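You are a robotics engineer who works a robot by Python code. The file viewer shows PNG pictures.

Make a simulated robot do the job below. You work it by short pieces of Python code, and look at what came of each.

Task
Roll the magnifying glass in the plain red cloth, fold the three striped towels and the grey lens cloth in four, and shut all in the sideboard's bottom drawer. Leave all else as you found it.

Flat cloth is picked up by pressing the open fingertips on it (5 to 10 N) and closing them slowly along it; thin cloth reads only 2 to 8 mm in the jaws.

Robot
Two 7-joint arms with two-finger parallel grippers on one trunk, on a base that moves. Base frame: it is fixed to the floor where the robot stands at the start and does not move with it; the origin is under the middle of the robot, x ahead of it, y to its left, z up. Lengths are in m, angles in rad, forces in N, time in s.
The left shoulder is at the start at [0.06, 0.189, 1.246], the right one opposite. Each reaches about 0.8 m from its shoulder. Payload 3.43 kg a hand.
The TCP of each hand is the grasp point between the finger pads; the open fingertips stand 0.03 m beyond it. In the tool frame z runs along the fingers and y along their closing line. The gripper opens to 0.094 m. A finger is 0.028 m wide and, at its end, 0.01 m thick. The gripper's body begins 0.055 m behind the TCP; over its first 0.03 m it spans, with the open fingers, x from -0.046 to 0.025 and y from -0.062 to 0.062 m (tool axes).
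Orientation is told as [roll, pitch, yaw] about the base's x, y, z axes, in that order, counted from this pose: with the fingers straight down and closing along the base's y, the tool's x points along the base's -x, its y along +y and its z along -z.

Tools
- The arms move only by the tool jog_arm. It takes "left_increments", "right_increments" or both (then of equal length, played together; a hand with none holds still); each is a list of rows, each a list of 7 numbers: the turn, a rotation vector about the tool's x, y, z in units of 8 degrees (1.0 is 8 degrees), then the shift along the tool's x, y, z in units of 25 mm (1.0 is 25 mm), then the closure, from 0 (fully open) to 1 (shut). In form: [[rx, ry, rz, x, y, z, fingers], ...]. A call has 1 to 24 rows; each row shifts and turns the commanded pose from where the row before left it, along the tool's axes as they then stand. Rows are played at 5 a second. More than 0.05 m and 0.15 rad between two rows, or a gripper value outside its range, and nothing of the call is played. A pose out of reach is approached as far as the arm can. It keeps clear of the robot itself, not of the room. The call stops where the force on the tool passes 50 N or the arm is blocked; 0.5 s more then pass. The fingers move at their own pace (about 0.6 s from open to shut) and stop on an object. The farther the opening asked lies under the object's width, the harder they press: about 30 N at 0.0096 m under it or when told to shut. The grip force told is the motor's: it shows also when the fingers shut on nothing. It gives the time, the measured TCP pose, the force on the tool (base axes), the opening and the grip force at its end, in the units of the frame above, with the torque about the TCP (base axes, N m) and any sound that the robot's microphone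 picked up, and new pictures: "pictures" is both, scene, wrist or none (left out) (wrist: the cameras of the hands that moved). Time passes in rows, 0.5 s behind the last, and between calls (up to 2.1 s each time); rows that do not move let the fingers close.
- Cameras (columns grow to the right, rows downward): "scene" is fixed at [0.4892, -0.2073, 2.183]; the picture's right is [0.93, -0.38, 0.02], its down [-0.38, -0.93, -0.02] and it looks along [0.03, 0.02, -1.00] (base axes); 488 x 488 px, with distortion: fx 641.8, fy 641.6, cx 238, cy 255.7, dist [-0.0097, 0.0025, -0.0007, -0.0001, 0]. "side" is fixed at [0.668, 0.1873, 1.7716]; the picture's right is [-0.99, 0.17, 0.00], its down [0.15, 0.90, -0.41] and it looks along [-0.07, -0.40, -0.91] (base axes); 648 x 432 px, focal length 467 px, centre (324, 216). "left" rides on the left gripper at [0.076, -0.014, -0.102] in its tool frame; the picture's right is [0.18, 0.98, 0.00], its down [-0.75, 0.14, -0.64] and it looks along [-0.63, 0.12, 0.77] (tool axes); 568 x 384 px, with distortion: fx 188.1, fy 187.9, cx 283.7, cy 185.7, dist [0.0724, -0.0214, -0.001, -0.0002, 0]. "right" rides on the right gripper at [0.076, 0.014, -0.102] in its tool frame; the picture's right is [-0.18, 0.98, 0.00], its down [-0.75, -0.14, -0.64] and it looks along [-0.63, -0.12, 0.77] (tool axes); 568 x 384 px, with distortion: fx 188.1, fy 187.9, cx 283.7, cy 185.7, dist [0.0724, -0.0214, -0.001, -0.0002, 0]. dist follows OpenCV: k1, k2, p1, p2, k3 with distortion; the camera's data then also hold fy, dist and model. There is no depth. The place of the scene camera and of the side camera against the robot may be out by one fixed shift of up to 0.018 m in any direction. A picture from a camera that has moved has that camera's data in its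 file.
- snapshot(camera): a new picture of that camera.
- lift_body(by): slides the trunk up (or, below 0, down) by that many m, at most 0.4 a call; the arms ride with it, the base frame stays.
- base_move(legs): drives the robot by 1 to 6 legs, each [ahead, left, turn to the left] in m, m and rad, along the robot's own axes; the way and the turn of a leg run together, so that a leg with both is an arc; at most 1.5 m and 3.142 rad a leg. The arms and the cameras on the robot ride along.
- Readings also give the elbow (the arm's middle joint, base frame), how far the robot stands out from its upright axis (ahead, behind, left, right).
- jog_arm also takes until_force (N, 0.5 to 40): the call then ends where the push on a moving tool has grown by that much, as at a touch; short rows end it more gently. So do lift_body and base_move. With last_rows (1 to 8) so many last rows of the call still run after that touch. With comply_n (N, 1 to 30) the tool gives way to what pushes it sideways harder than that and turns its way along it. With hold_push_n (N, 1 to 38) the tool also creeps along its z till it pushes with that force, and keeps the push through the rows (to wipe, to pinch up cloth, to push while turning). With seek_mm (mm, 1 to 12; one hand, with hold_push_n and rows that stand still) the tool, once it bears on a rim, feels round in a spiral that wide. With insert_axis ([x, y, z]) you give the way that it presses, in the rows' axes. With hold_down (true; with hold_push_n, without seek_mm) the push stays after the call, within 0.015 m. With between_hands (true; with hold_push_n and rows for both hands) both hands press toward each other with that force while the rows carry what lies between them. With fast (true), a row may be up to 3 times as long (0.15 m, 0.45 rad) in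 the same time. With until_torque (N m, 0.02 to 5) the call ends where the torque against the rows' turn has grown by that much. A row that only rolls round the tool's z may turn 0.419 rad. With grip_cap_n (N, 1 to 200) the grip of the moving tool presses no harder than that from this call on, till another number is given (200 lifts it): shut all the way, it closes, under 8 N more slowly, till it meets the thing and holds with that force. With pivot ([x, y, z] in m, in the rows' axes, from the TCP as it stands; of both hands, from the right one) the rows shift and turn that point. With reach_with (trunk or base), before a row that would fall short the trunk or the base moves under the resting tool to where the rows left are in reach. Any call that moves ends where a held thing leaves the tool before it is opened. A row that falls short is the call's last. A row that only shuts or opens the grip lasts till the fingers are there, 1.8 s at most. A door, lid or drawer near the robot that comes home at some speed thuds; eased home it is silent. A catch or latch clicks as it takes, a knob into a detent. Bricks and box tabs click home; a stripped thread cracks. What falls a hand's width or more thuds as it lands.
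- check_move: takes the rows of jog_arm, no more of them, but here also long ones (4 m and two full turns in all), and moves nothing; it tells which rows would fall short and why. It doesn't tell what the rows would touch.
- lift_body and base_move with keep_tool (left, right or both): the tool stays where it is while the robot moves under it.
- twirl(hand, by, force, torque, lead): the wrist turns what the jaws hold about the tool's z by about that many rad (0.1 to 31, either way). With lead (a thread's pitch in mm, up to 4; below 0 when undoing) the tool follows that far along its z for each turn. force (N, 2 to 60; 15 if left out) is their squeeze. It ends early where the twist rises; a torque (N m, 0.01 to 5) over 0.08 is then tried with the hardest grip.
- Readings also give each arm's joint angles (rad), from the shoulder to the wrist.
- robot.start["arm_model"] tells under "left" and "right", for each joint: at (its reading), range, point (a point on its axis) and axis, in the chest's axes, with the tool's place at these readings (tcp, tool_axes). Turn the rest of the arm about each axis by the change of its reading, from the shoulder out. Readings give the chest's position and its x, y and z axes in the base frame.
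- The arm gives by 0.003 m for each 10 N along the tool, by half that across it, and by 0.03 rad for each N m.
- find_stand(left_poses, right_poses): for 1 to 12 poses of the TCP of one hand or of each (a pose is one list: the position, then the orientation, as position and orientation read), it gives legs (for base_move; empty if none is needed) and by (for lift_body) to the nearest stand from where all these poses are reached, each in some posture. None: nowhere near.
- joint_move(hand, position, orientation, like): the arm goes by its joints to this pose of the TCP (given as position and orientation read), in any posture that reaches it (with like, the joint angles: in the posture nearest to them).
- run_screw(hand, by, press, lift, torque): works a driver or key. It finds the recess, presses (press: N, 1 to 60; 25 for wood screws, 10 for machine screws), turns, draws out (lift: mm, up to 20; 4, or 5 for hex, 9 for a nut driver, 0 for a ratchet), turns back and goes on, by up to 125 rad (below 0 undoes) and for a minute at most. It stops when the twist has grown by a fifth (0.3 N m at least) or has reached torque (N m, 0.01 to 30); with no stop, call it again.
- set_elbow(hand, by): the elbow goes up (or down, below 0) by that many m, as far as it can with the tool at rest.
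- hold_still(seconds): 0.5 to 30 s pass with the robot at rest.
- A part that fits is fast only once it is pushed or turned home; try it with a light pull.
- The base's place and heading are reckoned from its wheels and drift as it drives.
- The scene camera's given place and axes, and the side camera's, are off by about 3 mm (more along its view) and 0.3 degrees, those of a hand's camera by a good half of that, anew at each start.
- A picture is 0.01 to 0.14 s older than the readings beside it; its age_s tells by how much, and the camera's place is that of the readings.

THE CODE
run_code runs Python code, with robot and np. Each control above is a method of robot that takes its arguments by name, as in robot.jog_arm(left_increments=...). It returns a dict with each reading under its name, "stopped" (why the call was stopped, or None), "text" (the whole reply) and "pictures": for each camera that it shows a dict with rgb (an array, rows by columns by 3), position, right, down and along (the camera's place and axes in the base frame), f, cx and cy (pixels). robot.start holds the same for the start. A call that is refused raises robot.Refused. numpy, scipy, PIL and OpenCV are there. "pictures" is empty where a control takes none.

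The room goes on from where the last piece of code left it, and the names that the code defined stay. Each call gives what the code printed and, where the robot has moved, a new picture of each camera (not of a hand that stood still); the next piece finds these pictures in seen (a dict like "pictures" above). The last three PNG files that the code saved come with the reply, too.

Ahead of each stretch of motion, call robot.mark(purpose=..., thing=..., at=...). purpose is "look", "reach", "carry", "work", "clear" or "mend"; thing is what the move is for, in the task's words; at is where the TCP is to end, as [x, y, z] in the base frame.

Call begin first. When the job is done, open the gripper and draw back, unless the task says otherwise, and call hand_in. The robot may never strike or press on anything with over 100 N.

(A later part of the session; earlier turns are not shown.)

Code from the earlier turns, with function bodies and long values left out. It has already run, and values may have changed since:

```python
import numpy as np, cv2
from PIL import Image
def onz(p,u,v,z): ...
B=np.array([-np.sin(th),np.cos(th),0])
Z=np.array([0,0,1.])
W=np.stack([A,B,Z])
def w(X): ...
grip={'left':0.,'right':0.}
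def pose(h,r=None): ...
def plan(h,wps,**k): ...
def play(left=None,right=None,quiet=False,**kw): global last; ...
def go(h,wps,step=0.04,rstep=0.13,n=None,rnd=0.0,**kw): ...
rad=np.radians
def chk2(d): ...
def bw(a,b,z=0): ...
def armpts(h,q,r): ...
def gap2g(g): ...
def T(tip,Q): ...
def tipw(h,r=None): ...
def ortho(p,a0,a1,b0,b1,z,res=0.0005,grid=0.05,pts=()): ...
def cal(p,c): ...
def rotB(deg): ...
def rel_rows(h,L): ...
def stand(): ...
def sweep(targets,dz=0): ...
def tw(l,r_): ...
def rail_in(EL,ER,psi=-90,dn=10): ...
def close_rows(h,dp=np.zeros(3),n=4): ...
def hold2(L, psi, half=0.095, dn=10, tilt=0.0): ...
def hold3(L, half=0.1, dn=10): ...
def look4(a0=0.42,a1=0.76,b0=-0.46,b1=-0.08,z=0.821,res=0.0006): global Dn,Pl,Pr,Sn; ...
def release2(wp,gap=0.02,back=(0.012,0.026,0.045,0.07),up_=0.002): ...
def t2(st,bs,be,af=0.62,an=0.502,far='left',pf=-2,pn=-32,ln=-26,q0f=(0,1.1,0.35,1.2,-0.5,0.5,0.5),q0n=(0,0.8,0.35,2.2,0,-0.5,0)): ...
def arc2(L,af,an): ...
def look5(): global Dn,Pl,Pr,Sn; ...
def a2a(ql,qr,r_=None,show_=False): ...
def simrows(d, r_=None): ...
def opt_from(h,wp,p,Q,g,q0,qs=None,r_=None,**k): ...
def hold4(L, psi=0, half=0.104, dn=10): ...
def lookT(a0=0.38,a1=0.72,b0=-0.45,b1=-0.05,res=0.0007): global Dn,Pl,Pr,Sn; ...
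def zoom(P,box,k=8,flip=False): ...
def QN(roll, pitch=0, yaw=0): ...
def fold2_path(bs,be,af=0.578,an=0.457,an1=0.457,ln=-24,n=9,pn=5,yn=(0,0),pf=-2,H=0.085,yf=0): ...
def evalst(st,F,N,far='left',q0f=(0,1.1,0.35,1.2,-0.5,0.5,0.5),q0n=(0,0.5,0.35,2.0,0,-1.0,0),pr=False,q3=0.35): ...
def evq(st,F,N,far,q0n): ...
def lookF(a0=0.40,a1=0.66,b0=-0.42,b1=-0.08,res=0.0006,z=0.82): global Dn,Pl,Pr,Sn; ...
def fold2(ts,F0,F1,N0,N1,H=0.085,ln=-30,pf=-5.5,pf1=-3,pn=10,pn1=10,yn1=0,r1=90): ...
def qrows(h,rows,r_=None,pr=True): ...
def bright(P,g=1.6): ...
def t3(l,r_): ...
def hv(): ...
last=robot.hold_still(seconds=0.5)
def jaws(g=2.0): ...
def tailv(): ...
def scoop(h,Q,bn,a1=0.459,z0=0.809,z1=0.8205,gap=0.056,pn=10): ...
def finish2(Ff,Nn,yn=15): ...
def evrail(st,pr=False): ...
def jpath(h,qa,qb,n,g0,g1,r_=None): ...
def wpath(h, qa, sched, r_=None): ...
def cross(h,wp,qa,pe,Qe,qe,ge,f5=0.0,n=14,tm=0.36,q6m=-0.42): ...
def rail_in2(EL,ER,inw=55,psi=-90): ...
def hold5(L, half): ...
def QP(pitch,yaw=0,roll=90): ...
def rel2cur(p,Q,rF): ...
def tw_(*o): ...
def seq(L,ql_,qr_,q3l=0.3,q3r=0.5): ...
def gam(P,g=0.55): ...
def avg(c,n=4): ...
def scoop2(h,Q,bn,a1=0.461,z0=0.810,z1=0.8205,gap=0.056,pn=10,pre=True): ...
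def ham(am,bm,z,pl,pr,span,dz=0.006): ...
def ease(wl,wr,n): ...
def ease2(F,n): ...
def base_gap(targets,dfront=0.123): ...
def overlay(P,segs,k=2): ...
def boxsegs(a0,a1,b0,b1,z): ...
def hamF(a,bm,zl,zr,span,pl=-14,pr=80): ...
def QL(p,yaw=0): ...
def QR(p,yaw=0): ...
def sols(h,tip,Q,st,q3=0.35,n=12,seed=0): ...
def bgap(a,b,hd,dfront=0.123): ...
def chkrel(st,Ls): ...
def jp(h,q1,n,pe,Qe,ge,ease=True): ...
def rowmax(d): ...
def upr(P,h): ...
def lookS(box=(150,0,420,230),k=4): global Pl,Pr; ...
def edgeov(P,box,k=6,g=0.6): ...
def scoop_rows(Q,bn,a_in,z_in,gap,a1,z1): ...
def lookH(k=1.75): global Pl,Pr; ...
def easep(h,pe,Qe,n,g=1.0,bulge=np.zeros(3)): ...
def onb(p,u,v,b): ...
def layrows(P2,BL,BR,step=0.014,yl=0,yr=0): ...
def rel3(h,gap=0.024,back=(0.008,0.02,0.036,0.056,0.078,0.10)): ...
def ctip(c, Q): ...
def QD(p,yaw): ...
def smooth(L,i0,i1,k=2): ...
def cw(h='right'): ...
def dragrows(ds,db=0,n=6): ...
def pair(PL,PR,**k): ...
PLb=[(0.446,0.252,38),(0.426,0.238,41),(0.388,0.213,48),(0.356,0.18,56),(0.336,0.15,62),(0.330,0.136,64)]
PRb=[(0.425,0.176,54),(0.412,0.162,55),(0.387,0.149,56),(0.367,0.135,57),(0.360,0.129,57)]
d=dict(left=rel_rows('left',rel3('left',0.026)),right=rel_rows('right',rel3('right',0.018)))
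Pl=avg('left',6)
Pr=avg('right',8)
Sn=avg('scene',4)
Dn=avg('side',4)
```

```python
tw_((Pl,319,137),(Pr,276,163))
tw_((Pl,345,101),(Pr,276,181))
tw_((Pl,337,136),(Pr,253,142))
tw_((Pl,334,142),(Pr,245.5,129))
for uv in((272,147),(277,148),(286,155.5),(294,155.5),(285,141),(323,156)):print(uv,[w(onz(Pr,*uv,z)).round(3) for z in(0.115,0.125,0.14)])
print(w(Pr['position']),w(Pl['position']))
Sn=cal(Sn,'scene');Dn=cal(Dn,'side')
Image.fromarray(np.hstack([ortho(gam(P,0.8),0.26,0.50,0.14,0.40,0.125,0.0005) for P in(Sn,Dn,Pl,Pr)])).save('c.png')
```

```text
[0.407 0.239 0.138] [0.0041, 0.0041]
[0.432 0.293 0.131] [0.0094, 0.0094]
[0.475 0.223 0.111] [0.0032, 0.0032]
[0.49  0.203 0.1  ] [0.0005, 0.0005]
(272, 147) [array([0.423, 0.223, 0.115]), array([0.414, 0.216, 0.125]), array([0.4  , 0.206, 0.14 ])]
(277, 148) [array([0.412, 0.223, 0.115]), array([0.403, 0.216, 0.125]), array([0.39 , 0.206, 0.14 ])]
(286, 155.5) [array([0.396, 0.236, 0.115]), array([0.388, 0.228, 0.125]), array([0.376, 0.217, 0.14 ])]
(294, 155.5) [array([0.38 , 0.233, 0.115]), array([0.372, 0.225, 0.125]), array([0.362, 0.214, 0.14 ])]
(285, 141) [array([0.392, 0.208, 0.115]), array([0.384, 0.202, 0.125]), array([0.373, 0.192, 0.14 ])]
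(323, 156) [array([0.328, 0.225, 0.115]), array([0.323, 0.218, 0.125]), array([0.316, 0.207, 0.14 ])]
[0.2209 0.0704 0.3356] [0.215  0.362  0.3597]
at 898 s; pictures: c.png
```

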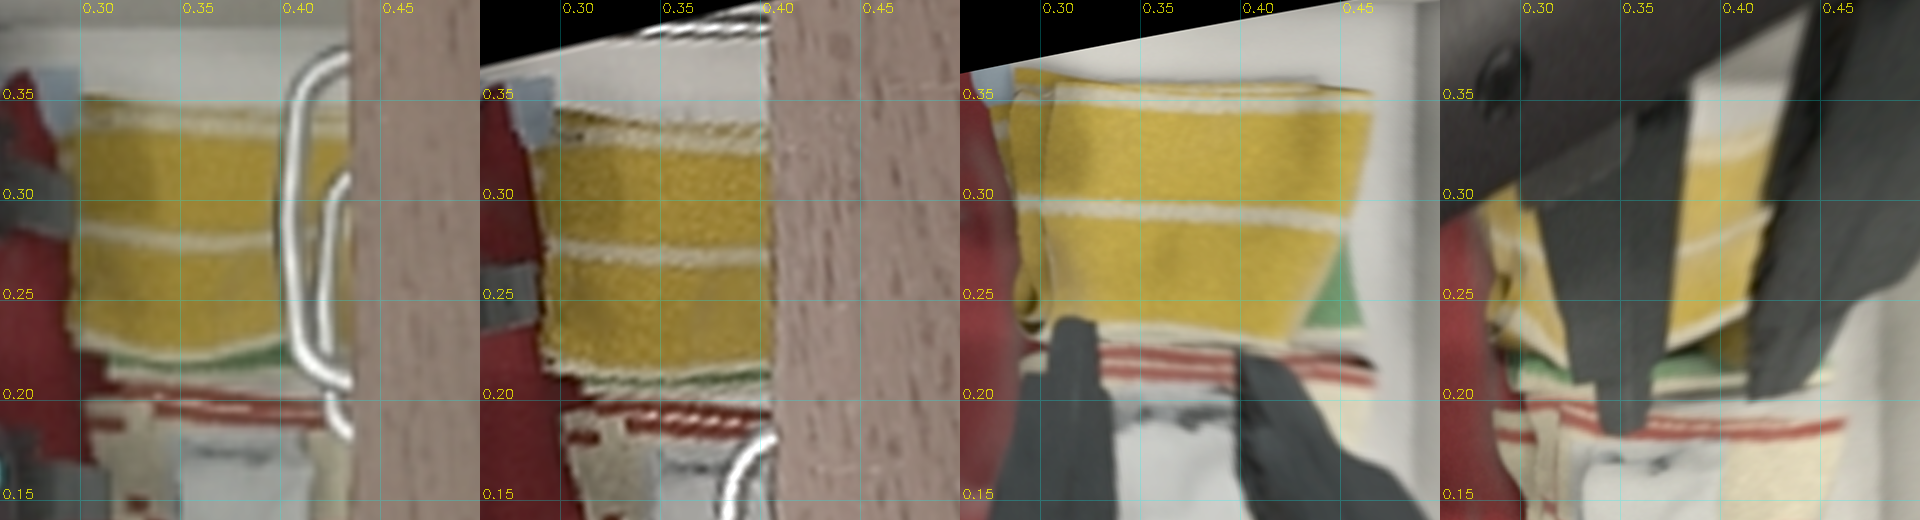

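```python
def QM(p,psi,tilt=0):
    z=np.cos(rad(psi))*np.array([0,np.cos(rad(p)),-np.sin(rad(p))])+np.sin(rad(psi))*np.array([1.,0,0]);y=np.array([0,-np.sin(rad(p)),-np.cos(rad(p))]);x=np.cross(y,z)
    return rotB(-tilt)@W.T@np.stack([x,y,z],1)
Qm_=QM(48,20,5);print(W@Qm_)
gm_=gap2g(0.042)
pre=np.array([0.368,0.188,0.192])
Qmid=QN(90,47,30)
wps=[(T((0.335,0.16,0.222),Qmid),Qmid,(gm_+grip['right'])/2),(T(pre,Qm_),Qm_,gm_)]
d=dict(right=plan('right',wps,step=0.02,rstep=0.075,rnd=0.01));print(rowmax(d));simrows(d);qrows('right',d['right'])
dd=dict(right=plan('right',wps+[(T((0.395,0.25,0.135),Qm_),Qm_,gm_),(T((0.40,0.25,0.165),Qm_),Qm_,1)],step=0.02,rstep=0.075,rnd=0.01));simrows(dd);chk2(dd)
```

```text
[[ 0.914   0.0583  0.4016]
 [-0.2289 -0.7431  0.6288]
 [ 0.3351 -0.6666 -0.6659]]
{'right': (np.float64(0.075), np.float64(0.005))}
arm gaps [0.044 0.054 0.063 0.071 0.08  0.089 0.099 0.105 0.108 0.112 0.116 0.12
 0.124 0.127 0.13  0.133 0.136 0.138 0.141] 
hand gaps [0.051 0.053 0.055 0.057 0.059 0.061 0.064 0.066 0.066 0.068 0.069 0.071
 0.073 0.076 0.078 0.081 0.085 0.088 0.092] 
 {'rsb': 0.047, 'rdfront': 0.034, 'rdwr': 0.019} [-0.31  0.51  0.83  1.47 -2.17  0.18  0.92] [-0.05  1.13  0.53  1.06 -1.39 -0.68 -1.47]
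[[-0.35  0.63  0.76  1.47  0.58 -0.33 -1.85]
 [-0.33  0.62  0.82  1.42  0.39 -0.33 -1.75]
 [-0.3   0.62  0.85  1.4   0.21 -0.35 -1.65]
 [-0.28  0.63  0.86  1.38  0.04 -0.38 -1.57]
 [-0.25  0.65  0.86  1.38 -0.11 -0.41 -1.5 ]
 [-0.22  0.67  0.85  1.37 -0.25 -0.45 -1.46]
 [-0.2   0.7   0.83  1.36 -0.38 -0.48 -1.42]
 [-0.17  0.73  0.81  1.35 -0.49 -0.52 -1.4 ]
 [-0.15  0.76  0.79  1.34 -0.58 -0.54 -1.4 ]
 [-0.14  0.79  0.78  1.32 -0.65 -0.56 -1.41]
 [-0.13  0.82  0.77  1.3  -0.72 -0.57 -1.43]
 [-0.12  0.85  0.75  1.27 -0.79 -0.58 -1.44]
 [-0.1   0.88  0.73  1.25 -0.86 -0.6  -1.45]
 [-0.09  0.91  0.71  1.23 -0.94 -0.61 -1.46]
 [-0.08  0.94  0.68  1.2  -1.01 -0.62 -1.47]
 [-0.07  0.98  0.65  1.18 -1.09 -0.63 -1.47]
 [-0.07  1.01  0.63  1.15 -1.16 -0.64 -1.48]
 [-0.06  1.05  0.59  1.12 -1.24 -0.65 -1.48]
 [-0.05  1.09  0.56  1.1  -1.32 -0.67 -1.47]
 [-0.05  1.13  0.53  1.06 -1.39 -0.68 -1.47]]
arm gaps [0.044 0.054 0.062 0.071 0.08  0.089 0.098 0.104 0.108 0.112 0.116 0.12
 0.124 0.127 0.13  0.133 0.136 0.138 0.139 0.129 0.118 0.108 0.099 0.094
 0.093] 
hand gaps [0.051 0.053 0.055 0.057 0.059 0.061 0.064 0.066 0.066 0.068 0.069 0.071
 0.073 0.076 0.078 0.081 0.085 0.088 0.091 0.09  0.089 0.091 0.095 0.09
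 0.075] 
 {'rsb': 0.015, 'rdfront': 0.034, 'rdwr': 0.017} [-0.31  0.51  0.83  1.47 -2.17  0.18  0.92] [-0.18  1.37  0.35  0.87 -1.44 -0.6  -1.27]
25 every row is in reach
at 898 s; pictures: scene, side
```

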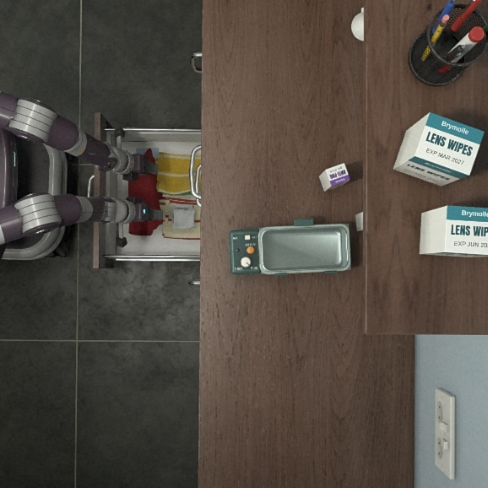

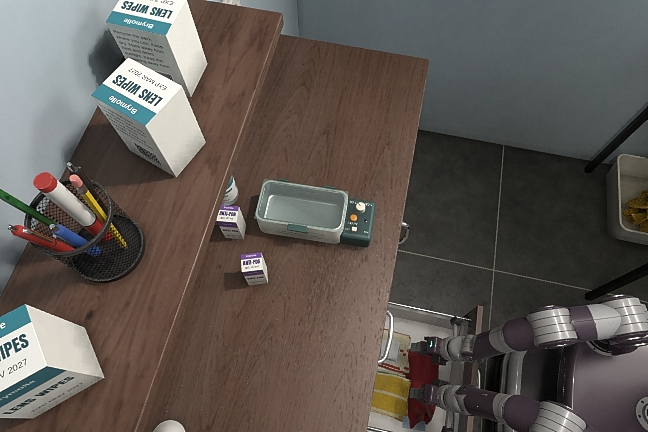

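```python
robot.mark(purpose='mend',thing='tucked corner of the yellow towel',at=[float(x) for x in T((0.395,0.25,0.135),Qm_)])
d=dict(right=plan('right',wps,step=0.02,rstep=0.11,rnd=0.01));print(rowmax(d))
if chk2(d): play(**d)
Pl1,Pr1=Pl,Pr
Pl=avg('left',4);Pr=avg('right',6);print(tipw('right'),last['right_joint angles'])
Image.fromarray(np.hstack([zoom(gam(Pl,0.7),(225,20,385,200),5),zoom(gam(Pr,0.6),(180,20,380,200),5)])).save('a.png')
```

```text
{'right': (np.float64(0.11), np.float64(0.007))}
13 every row is in reach
t 901.5 stopped None base [-0.1212, 0.2861, -0.424] chest z 0.5613
  right W [0.356  0.1682 0.2118] o [-0.783  0.342  2.497] F [-0.2, -1.4, -0.4] gap 0.0415 gf 0.0
[0.3681 0.187  0.1918] [-0.049, 1.094, 0.592, 1.025, -1.403, -0.675, -1.456]
at 902 s; pictures: scene, right, side, a.png
```

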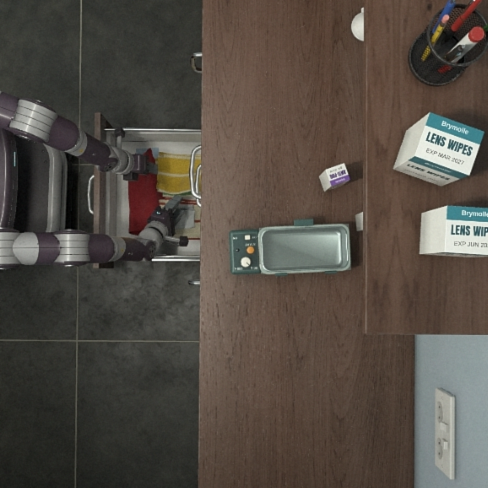

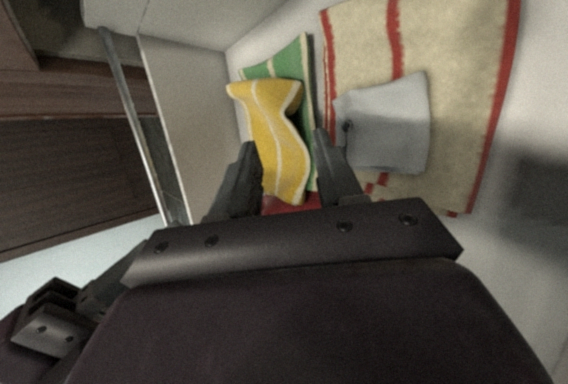

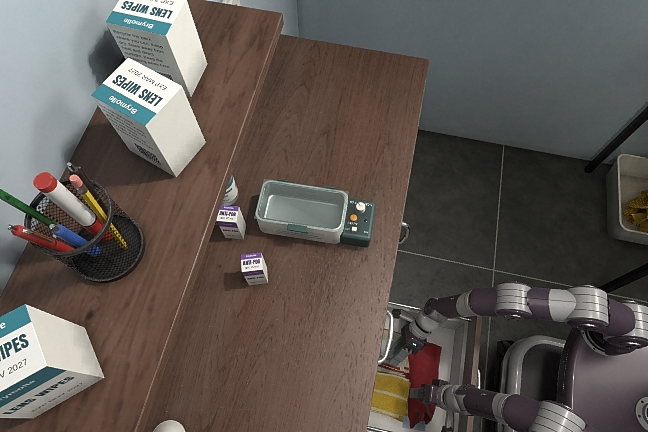

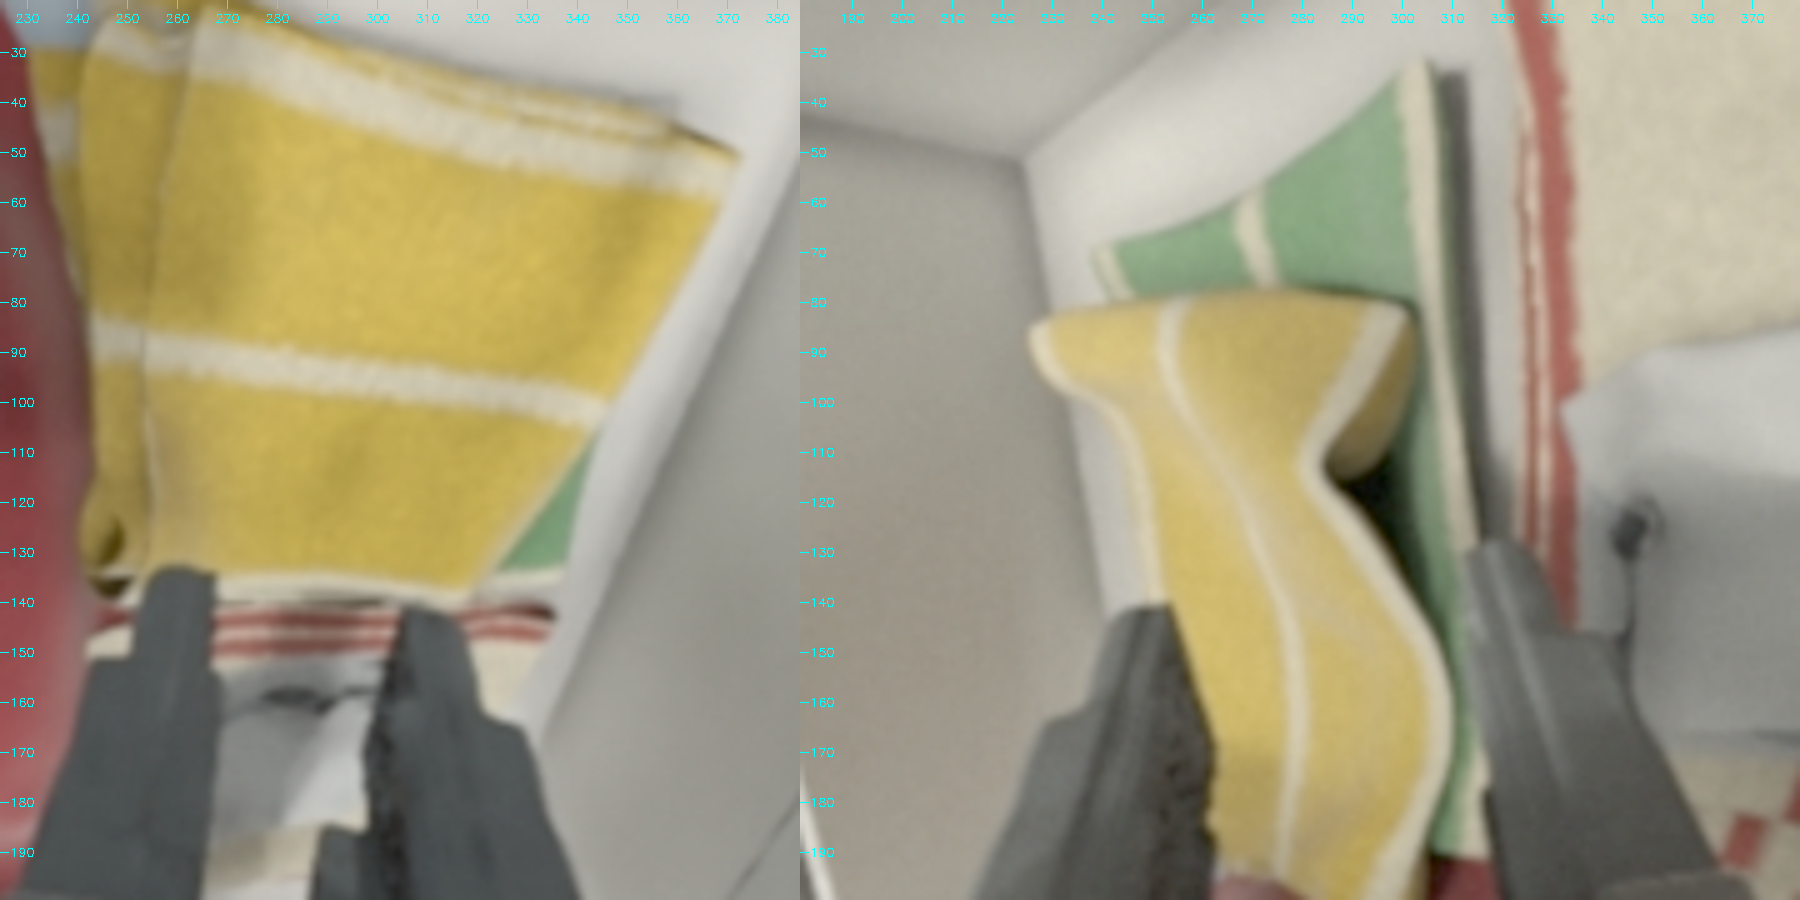

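```python
ridge=tw_((Pr1,276,163),(Pr,282.5,112))
tw_((Pl,319,137),(Pr,282.5,112))
tw_((Pr1,253,142),(Pr,304,33))
tw_((Pl,372,51),(Pr,227,85))
tw_((Pl,345,101),(Pr,254,84))
tw_((Pr1,286,155.5),(Pr,289,114))
tw_((Pr1,274,147),(Pr,303,88))
for uv in((300,82),(303,88),(297,108),(289,115),(285,112),(296,130),(304,143),(309,160),(308,100),(313,120),(312,140)):print(uv,[w(onz(Pr,*uv,z)).round(3) for z in(0.115,0.125,0.14,0.15)])
print(w(Pr['position']))
Image.fromarray(zoom(gam(avg('right',10),0.5),(250,60,340,170),9)).save('a.png')
```

```text
[0.406 0.241 0.134] [0.0005, 0.0005]
[0.407 0.238 0.14 ] [0.0029, 0.0029]
[0.48  0.228 0.103] [0.0008, 0.0008]
[0.458 0.354 0.132] [0.0001, 0.0001]
[0.445 0.291 0.131] [0.0002, 0.0002]
[0.403 0.245 0.112] [0.006, 0.006]
[0.429 0.232 0.104] [0.0018, 0.0018]
(300, 82) [array([0.434, 0.229, 0.115]), array([0.431, 0.22 , 0.125]), array([0.427, 0.208, 0.14 ]), array([0.424, 0.199, 0.15 ])]
(303, 88) [array([0.427, 0.225, 0.115]), array([0.425, 0.217, 0.125]), array([0.421, 0.205, 0.14 ]), array([0.419, 0.196, 0.15 ])]
(297, 108) [array([0.409, 0.236, 0.115]), array([0.408, 0.228, 0.125]), array([0.406, 0.214, 0.14 ]), array([0.404, 0.205, 0.15 ])]
(289, 115) [array([0.403, 0.251, 0.115]), array([0.402, 0.241, 0.125]), array([0.401, 0.226, 0.14 ]), array([0.4  , 0.217, 0.15 ])]
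(285, 112) [array([0.408, 0.257, 0.115]), array([0.406, 0.247, 0.125]), array([0.404, 0.232, 0.14 ]), array([0.403, 0.222, 0.15 ])]
(296, 130) [array([0.385, 0.241, 0.115]), array([0.385, 0.232, 0.125]), array([0.385, 0.218, 0.14 ]), array([0.385, 0.209, 0.15 ])]
(304, 143) [array([0.368, 0.23 , 0.115]), array([0.369, 0.221, 0.125]), array([0.371, 0.208, 0.14 ]), array([0.372, 0.2  , 0.15 ])]
(309, 160) [array([0.348, 0.224, 0.115]), array([0.35 , 0.216, 0.125]), array([0.353, 0.203, 0.14 ]), array([0.355, 0.195, 0.15 ])]
(308, 100) [array([0.414, 0.219, 0.115]), array([0.413, 0.211, 0.125]), array([0.41 , 0.199, 0.14 ]), array([0.408, 0.192, 0.15 ])]
(313, 120) [array([0.393, 0.214, 0.115]), array([0.392, 0.206, 0.125]), array([0.392, 0.195, 0.14 ]), array([0.391, 0.187, 0.15 ])]
(312, 140) [array([0.371, 0.217, 0.115]), array([0.372, 0.209, 0.125]), array([0.373, 0.198, 0.14 ]), array([0.374, 0.19 , 0.15 ])]
[0.3846 0.0758 0.2954]
at 902 s; pictures: a.png
```

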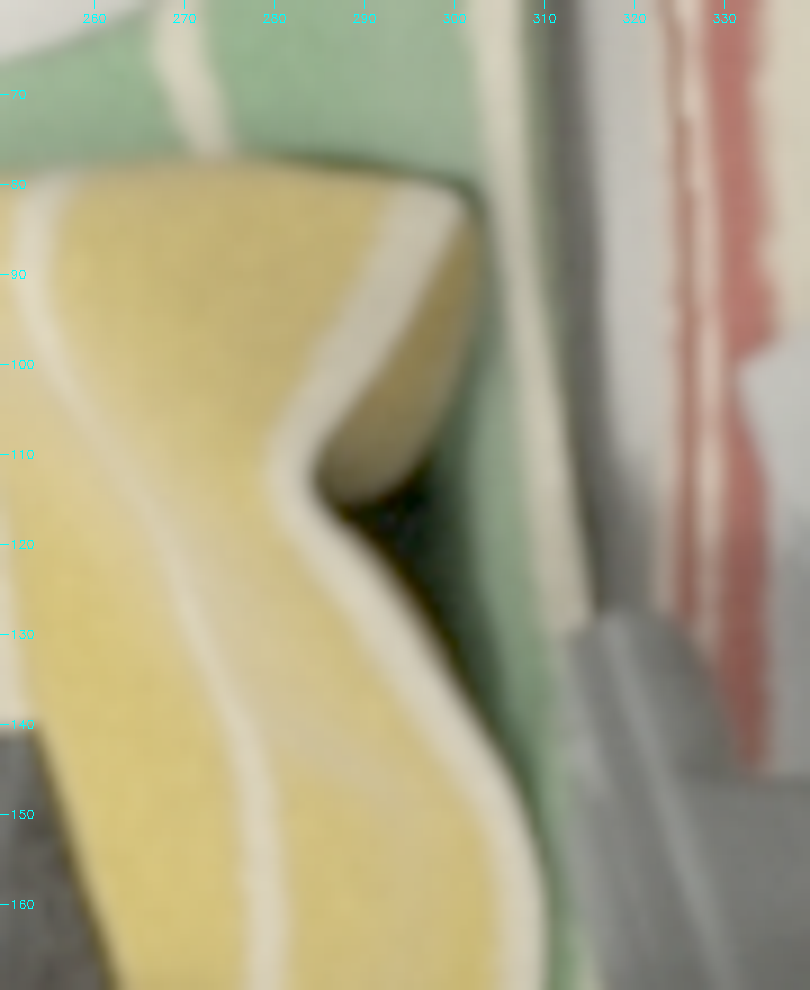

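```python
ym=w(Qm_[:,1])
def atL(L,gap,Q=None):
    Q=Qm_ if Q is None else Q
    return (T(np.array(L)-w(Q[:,1])*gap/2,Q),Q,gap2g(gap))
go('right',[atL((0.383,0.212,0.135),0.042)],step=0.018)
go('right',[atL((0.387,0.229,0.1225),0.042),atL((0.391,0.246,0.1215),0.042)],step=0.006,until_force=4)
Pl=avg('left',3);Pr=avg('right',6);print(tipw('right')+ym*0.021)
Image.fromarray(np.hstack([zoom(gam(Pl,0.7),(225,20,385,200),5),zoom(gam(Pr,0.6),(180,20,380,200),5)])).save('a.png')
```

```text
t 902.7 stopped None base [-0.1212, 0.2861, -0.424] chest z 0.5613
  right W [0.3699 0.2101 0.1694] o [-0.786  0.344  2.499] F [-0.3, -1.3, -0.1] gap 0.0415 gf 0.1
t 904.6 stopped None base [-0.1212, 0.2861, -0.424] chest z 0.5613
  right W [0.3778 0.2422 0.1558] o [-0.786  0.345  2.499] F [-0.4, -1.6, -0.3] gap 0.0415 gf 0.1
[0.3911 0.2455 0.1219]
at 905 s; pictures: scene, right, side, a.png
```

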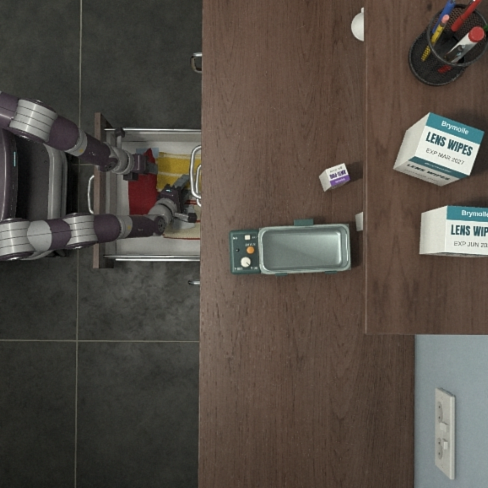

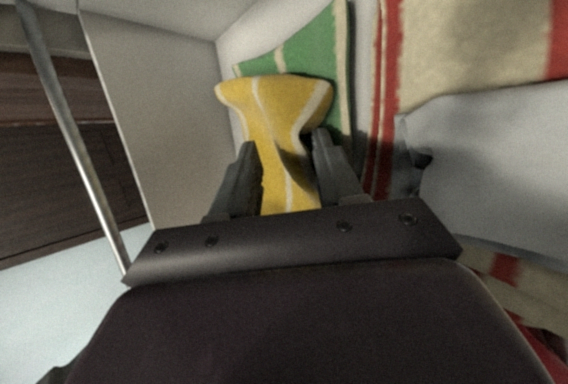

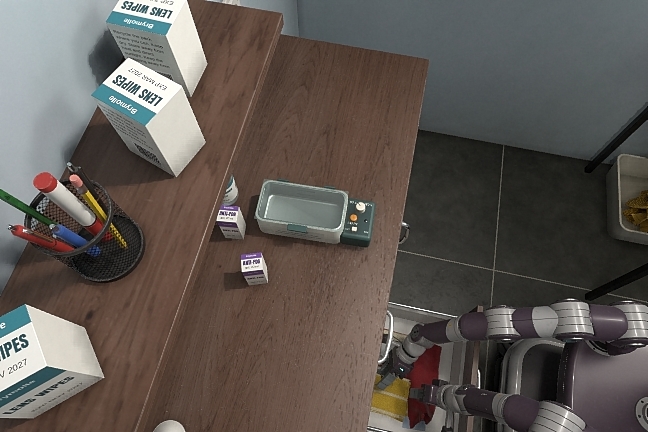

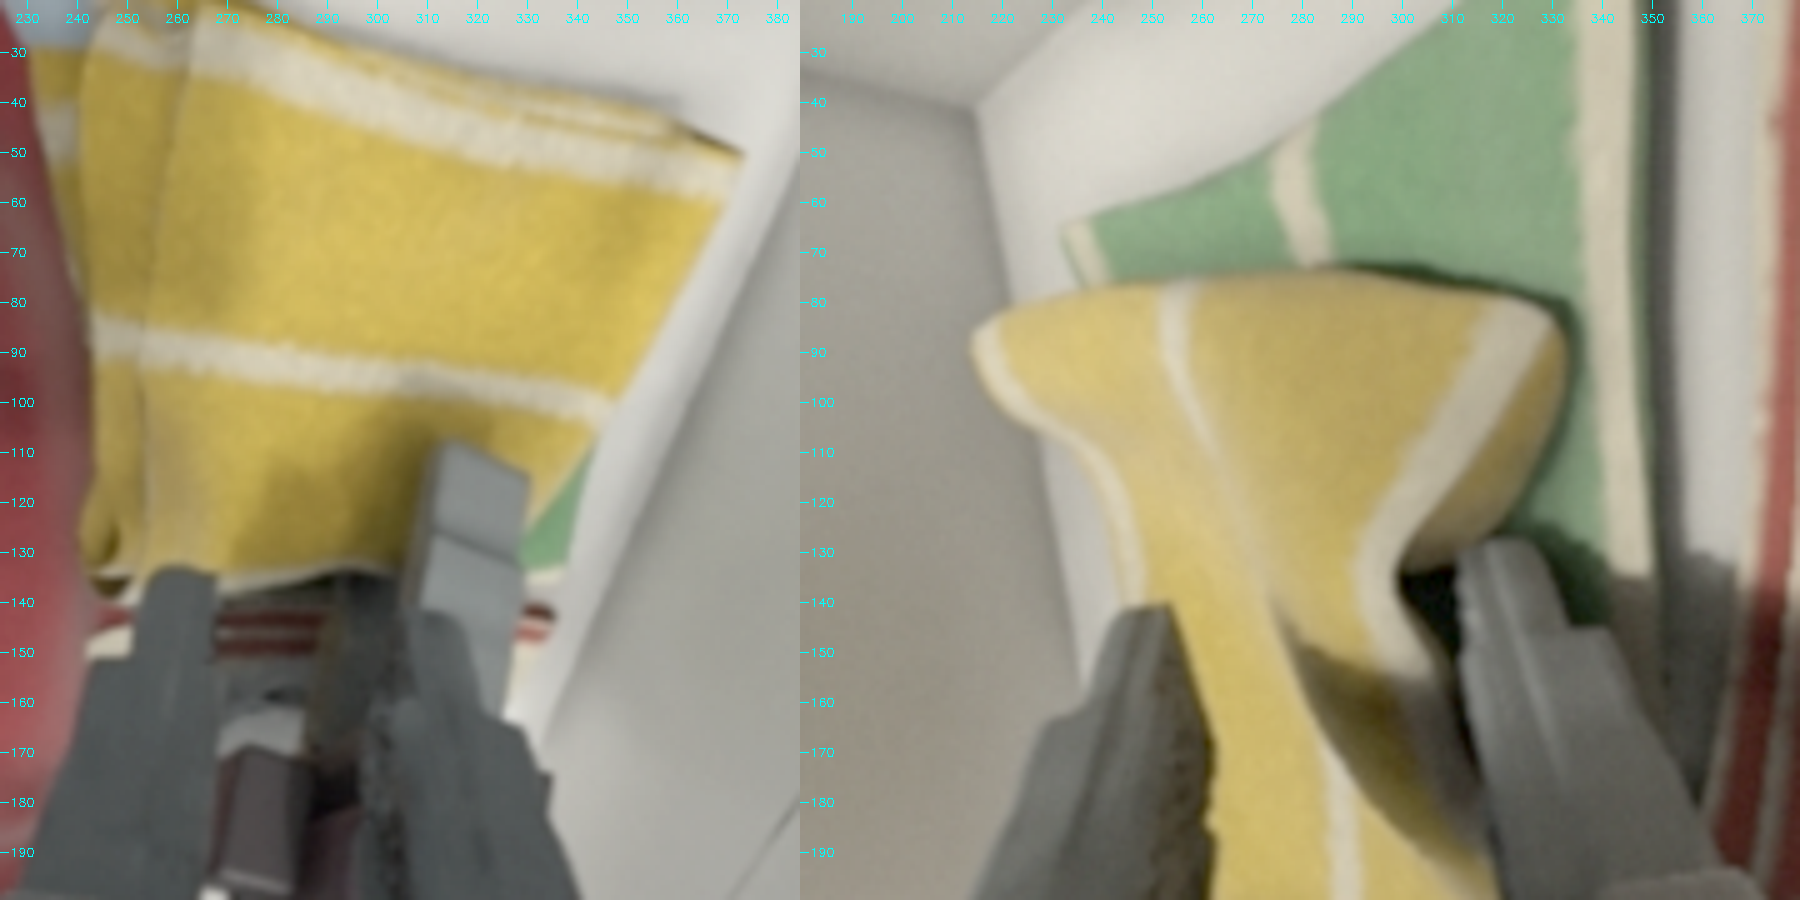

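```python
L0=np.array([0.392,0.257,0.1245]);L1_=np.array([0.394,0.261,0.135])
L=[atL(L0-[0.0005,0.0055,0.0015],0.042),atL(L0,0.042)]+[atL(L0+(L1_-L0)*t,0.042*(1-t)+0.004*t) for t in(0.25,0.5,0.75,1.0)]
L[-1]=(L[-1][0],L[-1][1],1.0);L+=[L[-1]]*2
play(right=rel_rows('right',L))
print(last['right_finger_gap'])
if last['right_finger_gap']>0.003:
    t_=tipw('right');Qu=QM(42,20,12)
    go('right',[(T(t_+[0.004,0.004,0.028],Qu),Qu,1.0)],step=0.007)
Pl=avg('left',3);Pr=avg('right',6);print(tipw('right'))
Image.fromarray(np.hstack([zoom(gam(Pl,0.7),(225,20,385,200),5),zoom(gam(Pr,0.6),(180,20,380,200),5)])).save('a.png')
```

```text
t 906.2 stopped None base [-0.1212, 0.2861, -0.424] chest z 0.5613
  right W [0.3814 0.2436 0.156 ] o [-0.787  0.335  2.498] F [-0.2, -1.5, -0.3] gap 0.006 gf 10.3
0.006
t 907.8 stopped None base [-0.1212, 0.2861, -0.424] chest z 0.5613
  right W [0.3837 0.2451 0.18  ] o [-0.929  0.435  2.459] F [-0.1, -1.8, -0.4] gap 0.0048 gf 30.6
[0.3977 0.266  0.1637]
at 908 s; pictures: scene, right, side, a.png
```

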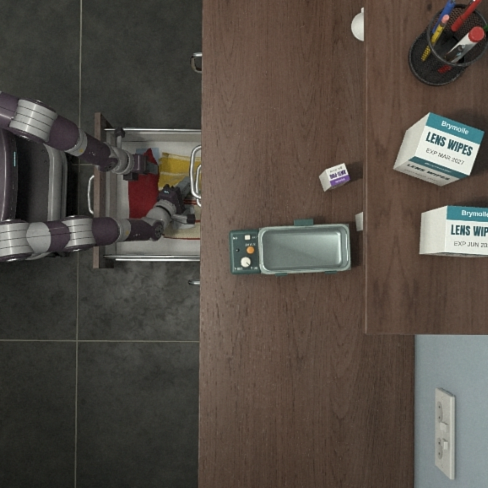

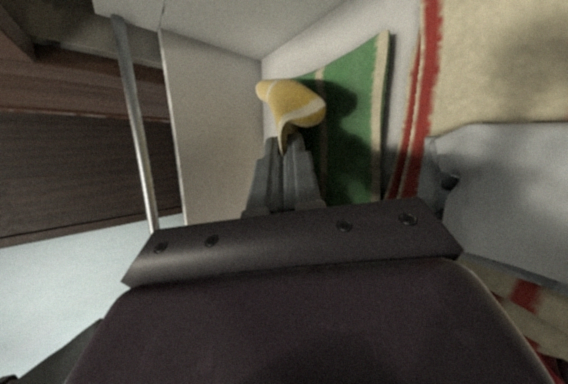

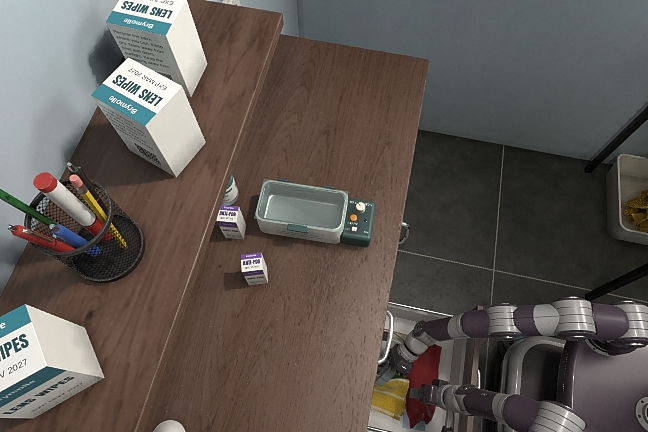

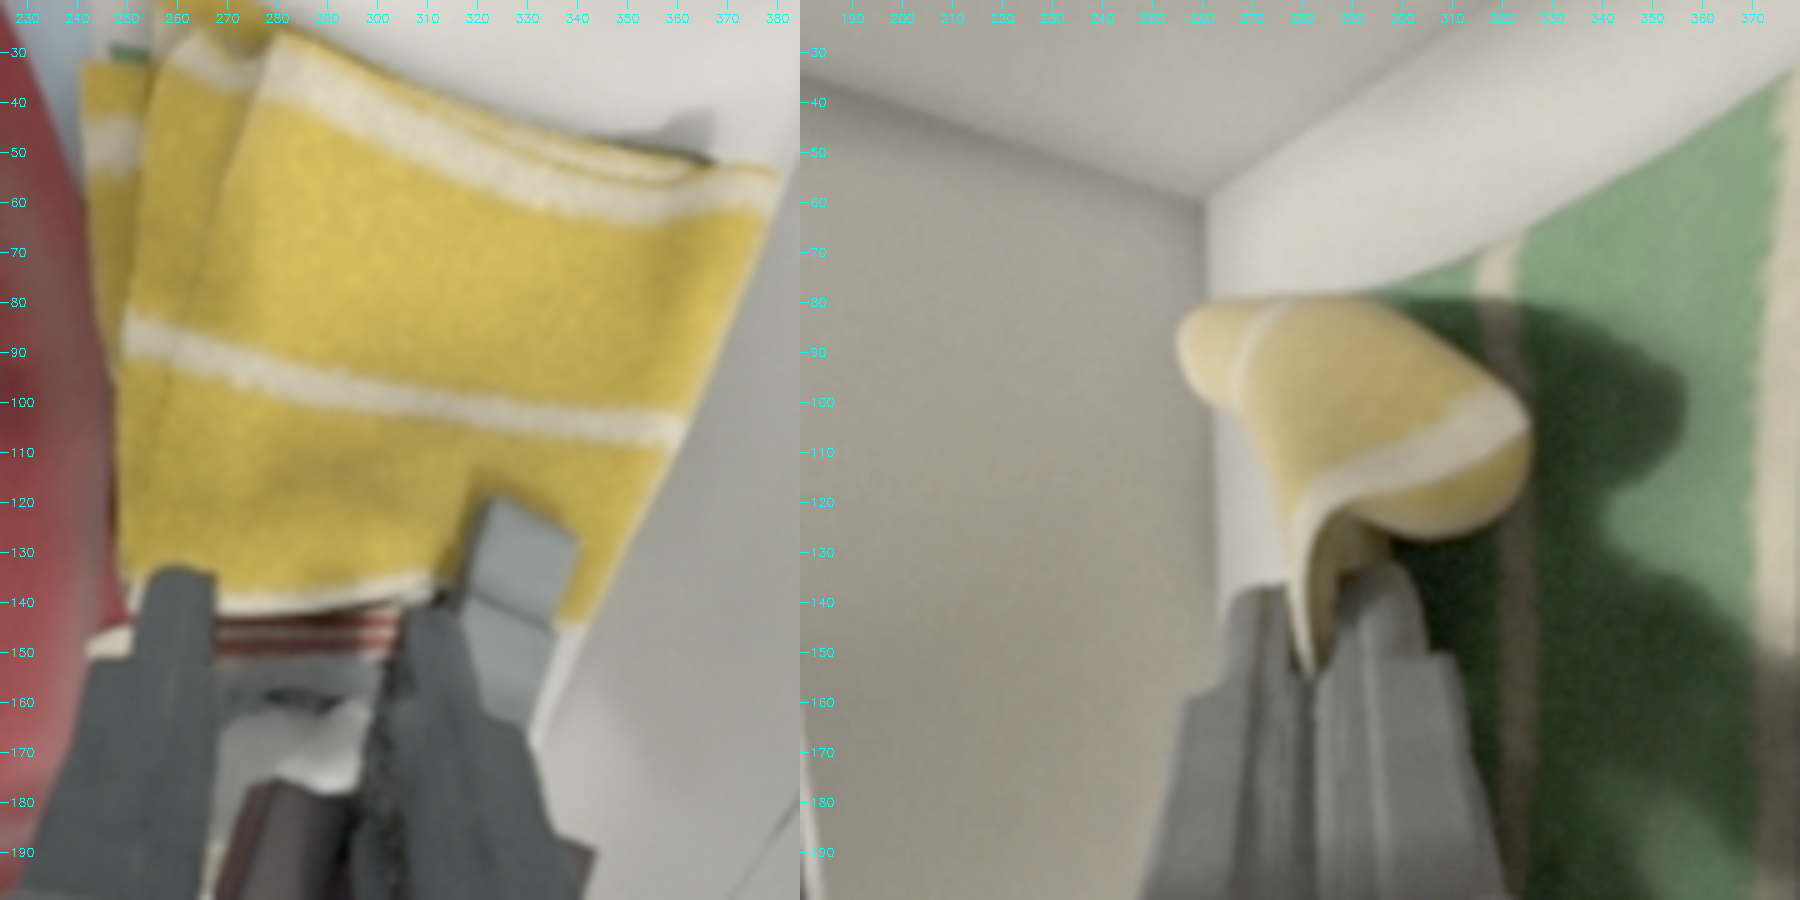

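```python
Qa_=QM(42,20,20);Qb_=QM(45,20,16);Qc_=QM(48,20,8)
wps=[(T((0.418,0.265,0.160),Qa_),Qa_,1),(T((0.421,0.262,0.145),Qa_),Qa_,1),(T((0.408,0.258,0.133),Qb_),Qb_,1),(T((0.394,0.254,0.126),Qc_),Qc_,1)]
d=dict(right=plan('right',wps,step=0.007,rstep=0.05,rnd=0.004));simrows(d)
q_=qrows('right',d['right'],pr=False)
for q in q_[::2]:
    Lp=armpts('right',q,last);print(Lp[-1].round(3),Lp[32:-1,2].min().round(3))
if chk2(d): play(**d,until_force=5)
Pl=avg('left',3);Pr=avg('right',6);print(tipw('right'))
Image.fromarray(np.hstack([zoom(gam(Pl,0.7),(225,0,385,180),5),zoom(gam(Pr,0.6),(180,20,380,200),5)])).save('a.png')
```

```text
arm gaps [0.096 0.098 0.099 0.099 0.1   0.1   0.098 0.097 0.096 0.095 0.093] 
hand gaps [0.088 0.093 0.094 0.096 0.097 0.097 0.095 0.093 0.091 0.09  0.088] 
 {'rsb': 0.023, 'rdfront': 0.024, 'rdwr': 0.008} [-0.31  0.51  0.83  1.48 -2.17  0.18  0.91] [-0.19  1.48  0.41  0.72 -1.33 -0.6  -1.4 ]
[0.401 0.147 0.277 0.028] 0.181
[0.406 0.145 0.273 0.028] 0.171
[0.409 0.144 0.265 0.028] 0.16
[0.409 0.142 0.255 0.028] 0.151
[0.404 0.144 0.251 0.028] 0.149
[0.405 0.145 0.25  0.028] 0.154
11 every row is in reach
t 910.9 stopped None base [-0.1212, 0.2861, -0.424] chest z 0.5613
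  right W [0.3809 0.2355 0.1459] o [-0.797  0.394  2.494] F [0.1, -1.6, 0.1] gap 0.0048 gf 30.0
[0.394  0.2543 0.1265]
at 911 s; pictures: scene, right, side, a.png
```

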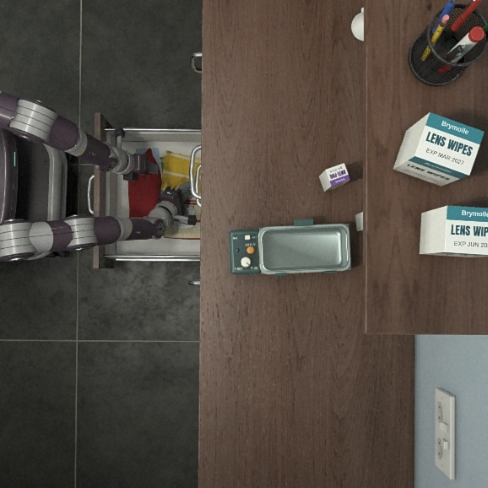

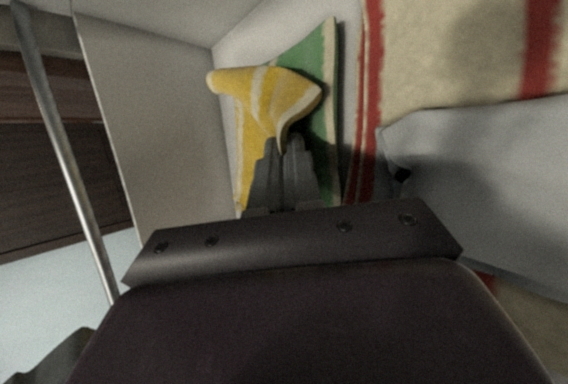

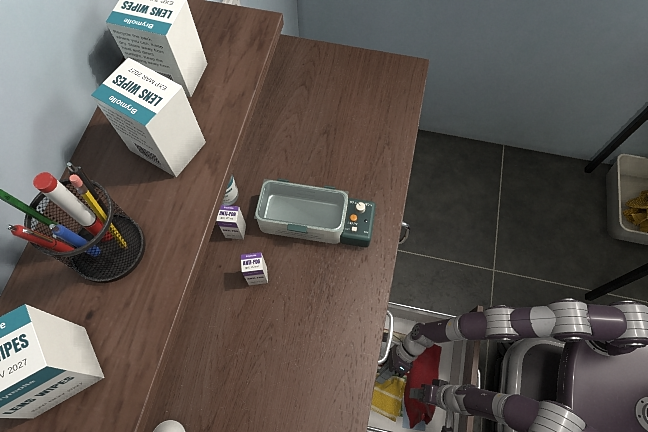

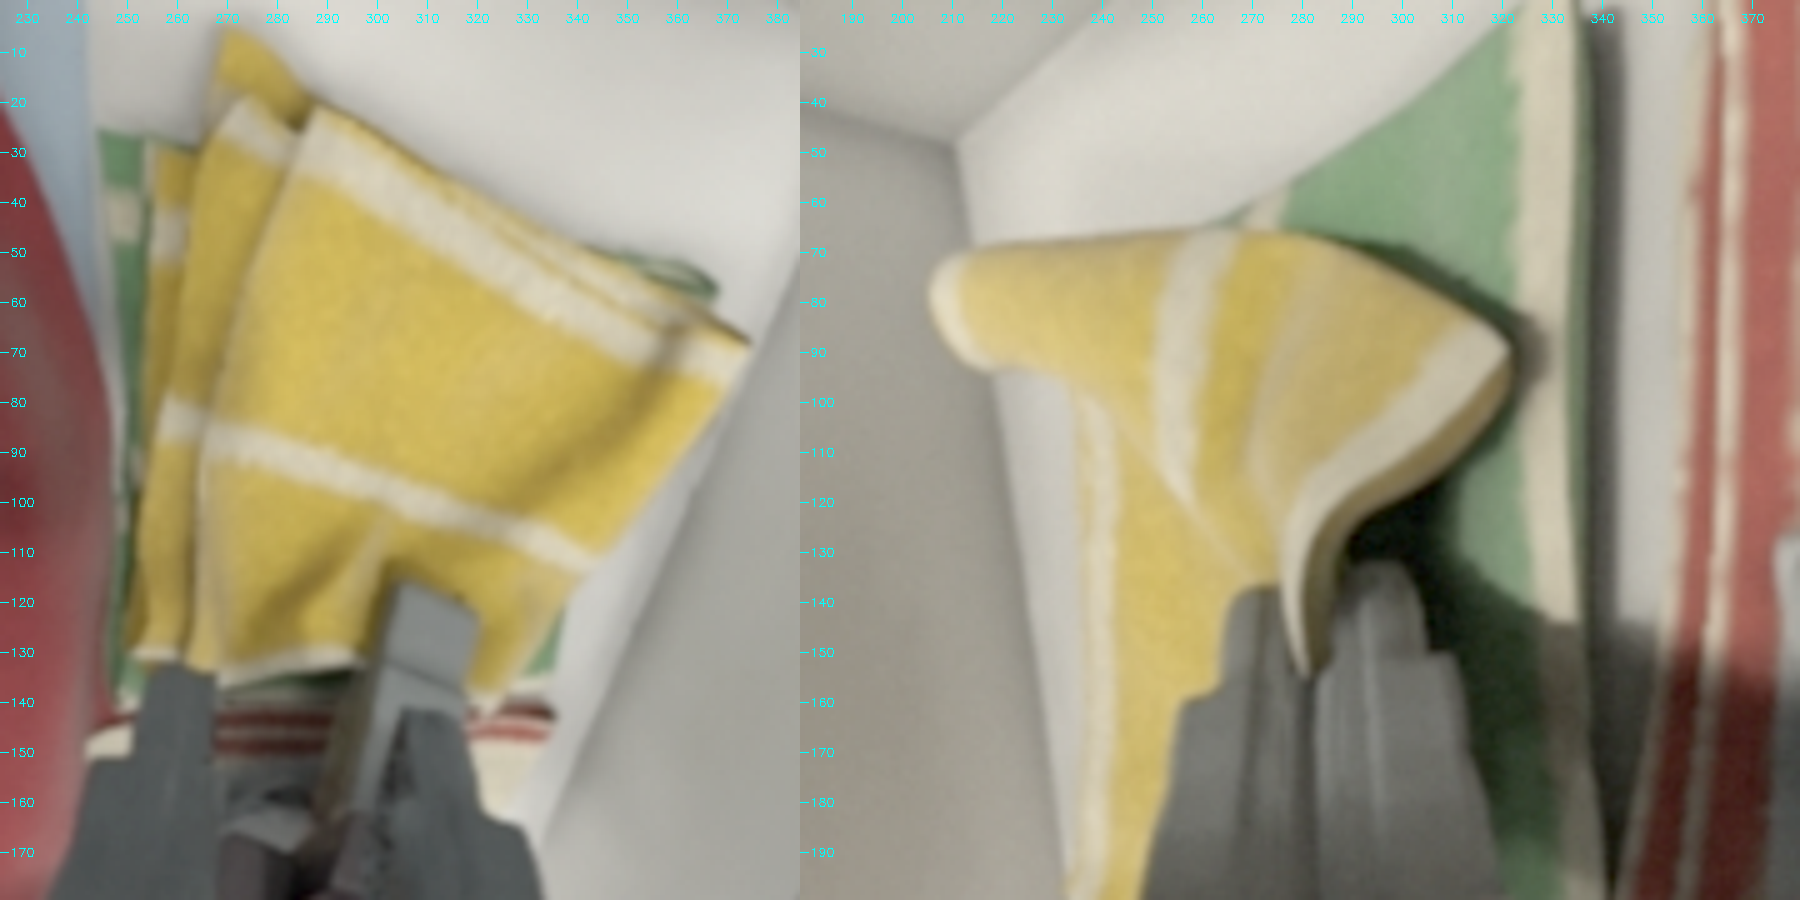

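```python
robot.mark(purpose='clear',thing='yellow towel',at=[float(x) for x in bw(0.35,0.175,0.205)])
p,Q=pose('right');g=gap2g(0.02)
L=[(p+Z*0.003,Q,g),(p+Z*0.003,Q,g)]+[(p+Z*0.003-Q[:,2]*b_-B*min(b_,0.02)*0.3,Q,g) for b_ in(0.008,0.018,0.032,0.05,0.07,0.085)]
d=dict(right=rel_rows('right',L));simrows(d)
if chk2(d): play(**d)
Pl=avg('left',3);Pr=avg('right',6);print(tipw('right'))
Image.fromarray(np.hstack([zoom(gam(Pl,0.7),(225,0,385,180),5),zoom(gam(Pr,0.6),(180,20,380,200),5)])).save('a.png')
Image.fromarray(np.hstack([ortho(gam(P,0.8),0.24,0.52,0.08,0.41,0.122,0.0005) for P in(Pl,Pr)])).save('c.png')
```

```text
arm gaps [0.092 0.092 0.097 0.103 0.109 0.116 0.126 0.134] 
hand gaps [0.088 0.088 0.094 0.096 0.092 0.089 0.088 0.088] 
 {'rsb': 0.028, 'rdfront': 0.041, 'rdwr': 0.01} [-0.31  0.51  0.83  1.48 -2.17  0.18  0.91] [-0.07  1.07  0.68  1.01 -1.26 -0.69 -1.62]
8 every row is in reach
t 913.0 stopped None base [-0.1212, 0.2861, -0.424] chest z 0.5613
  right W [0.3439 0.1758 0.2032] o [-0.797  0.394  2.496] F [-0.3, -1.5, -0.4] gap 0.0199 gf 0.0
[0.357  0.1947 0.1838]
at 913 s; pictures: scene, right, side, a.png, c.png
```

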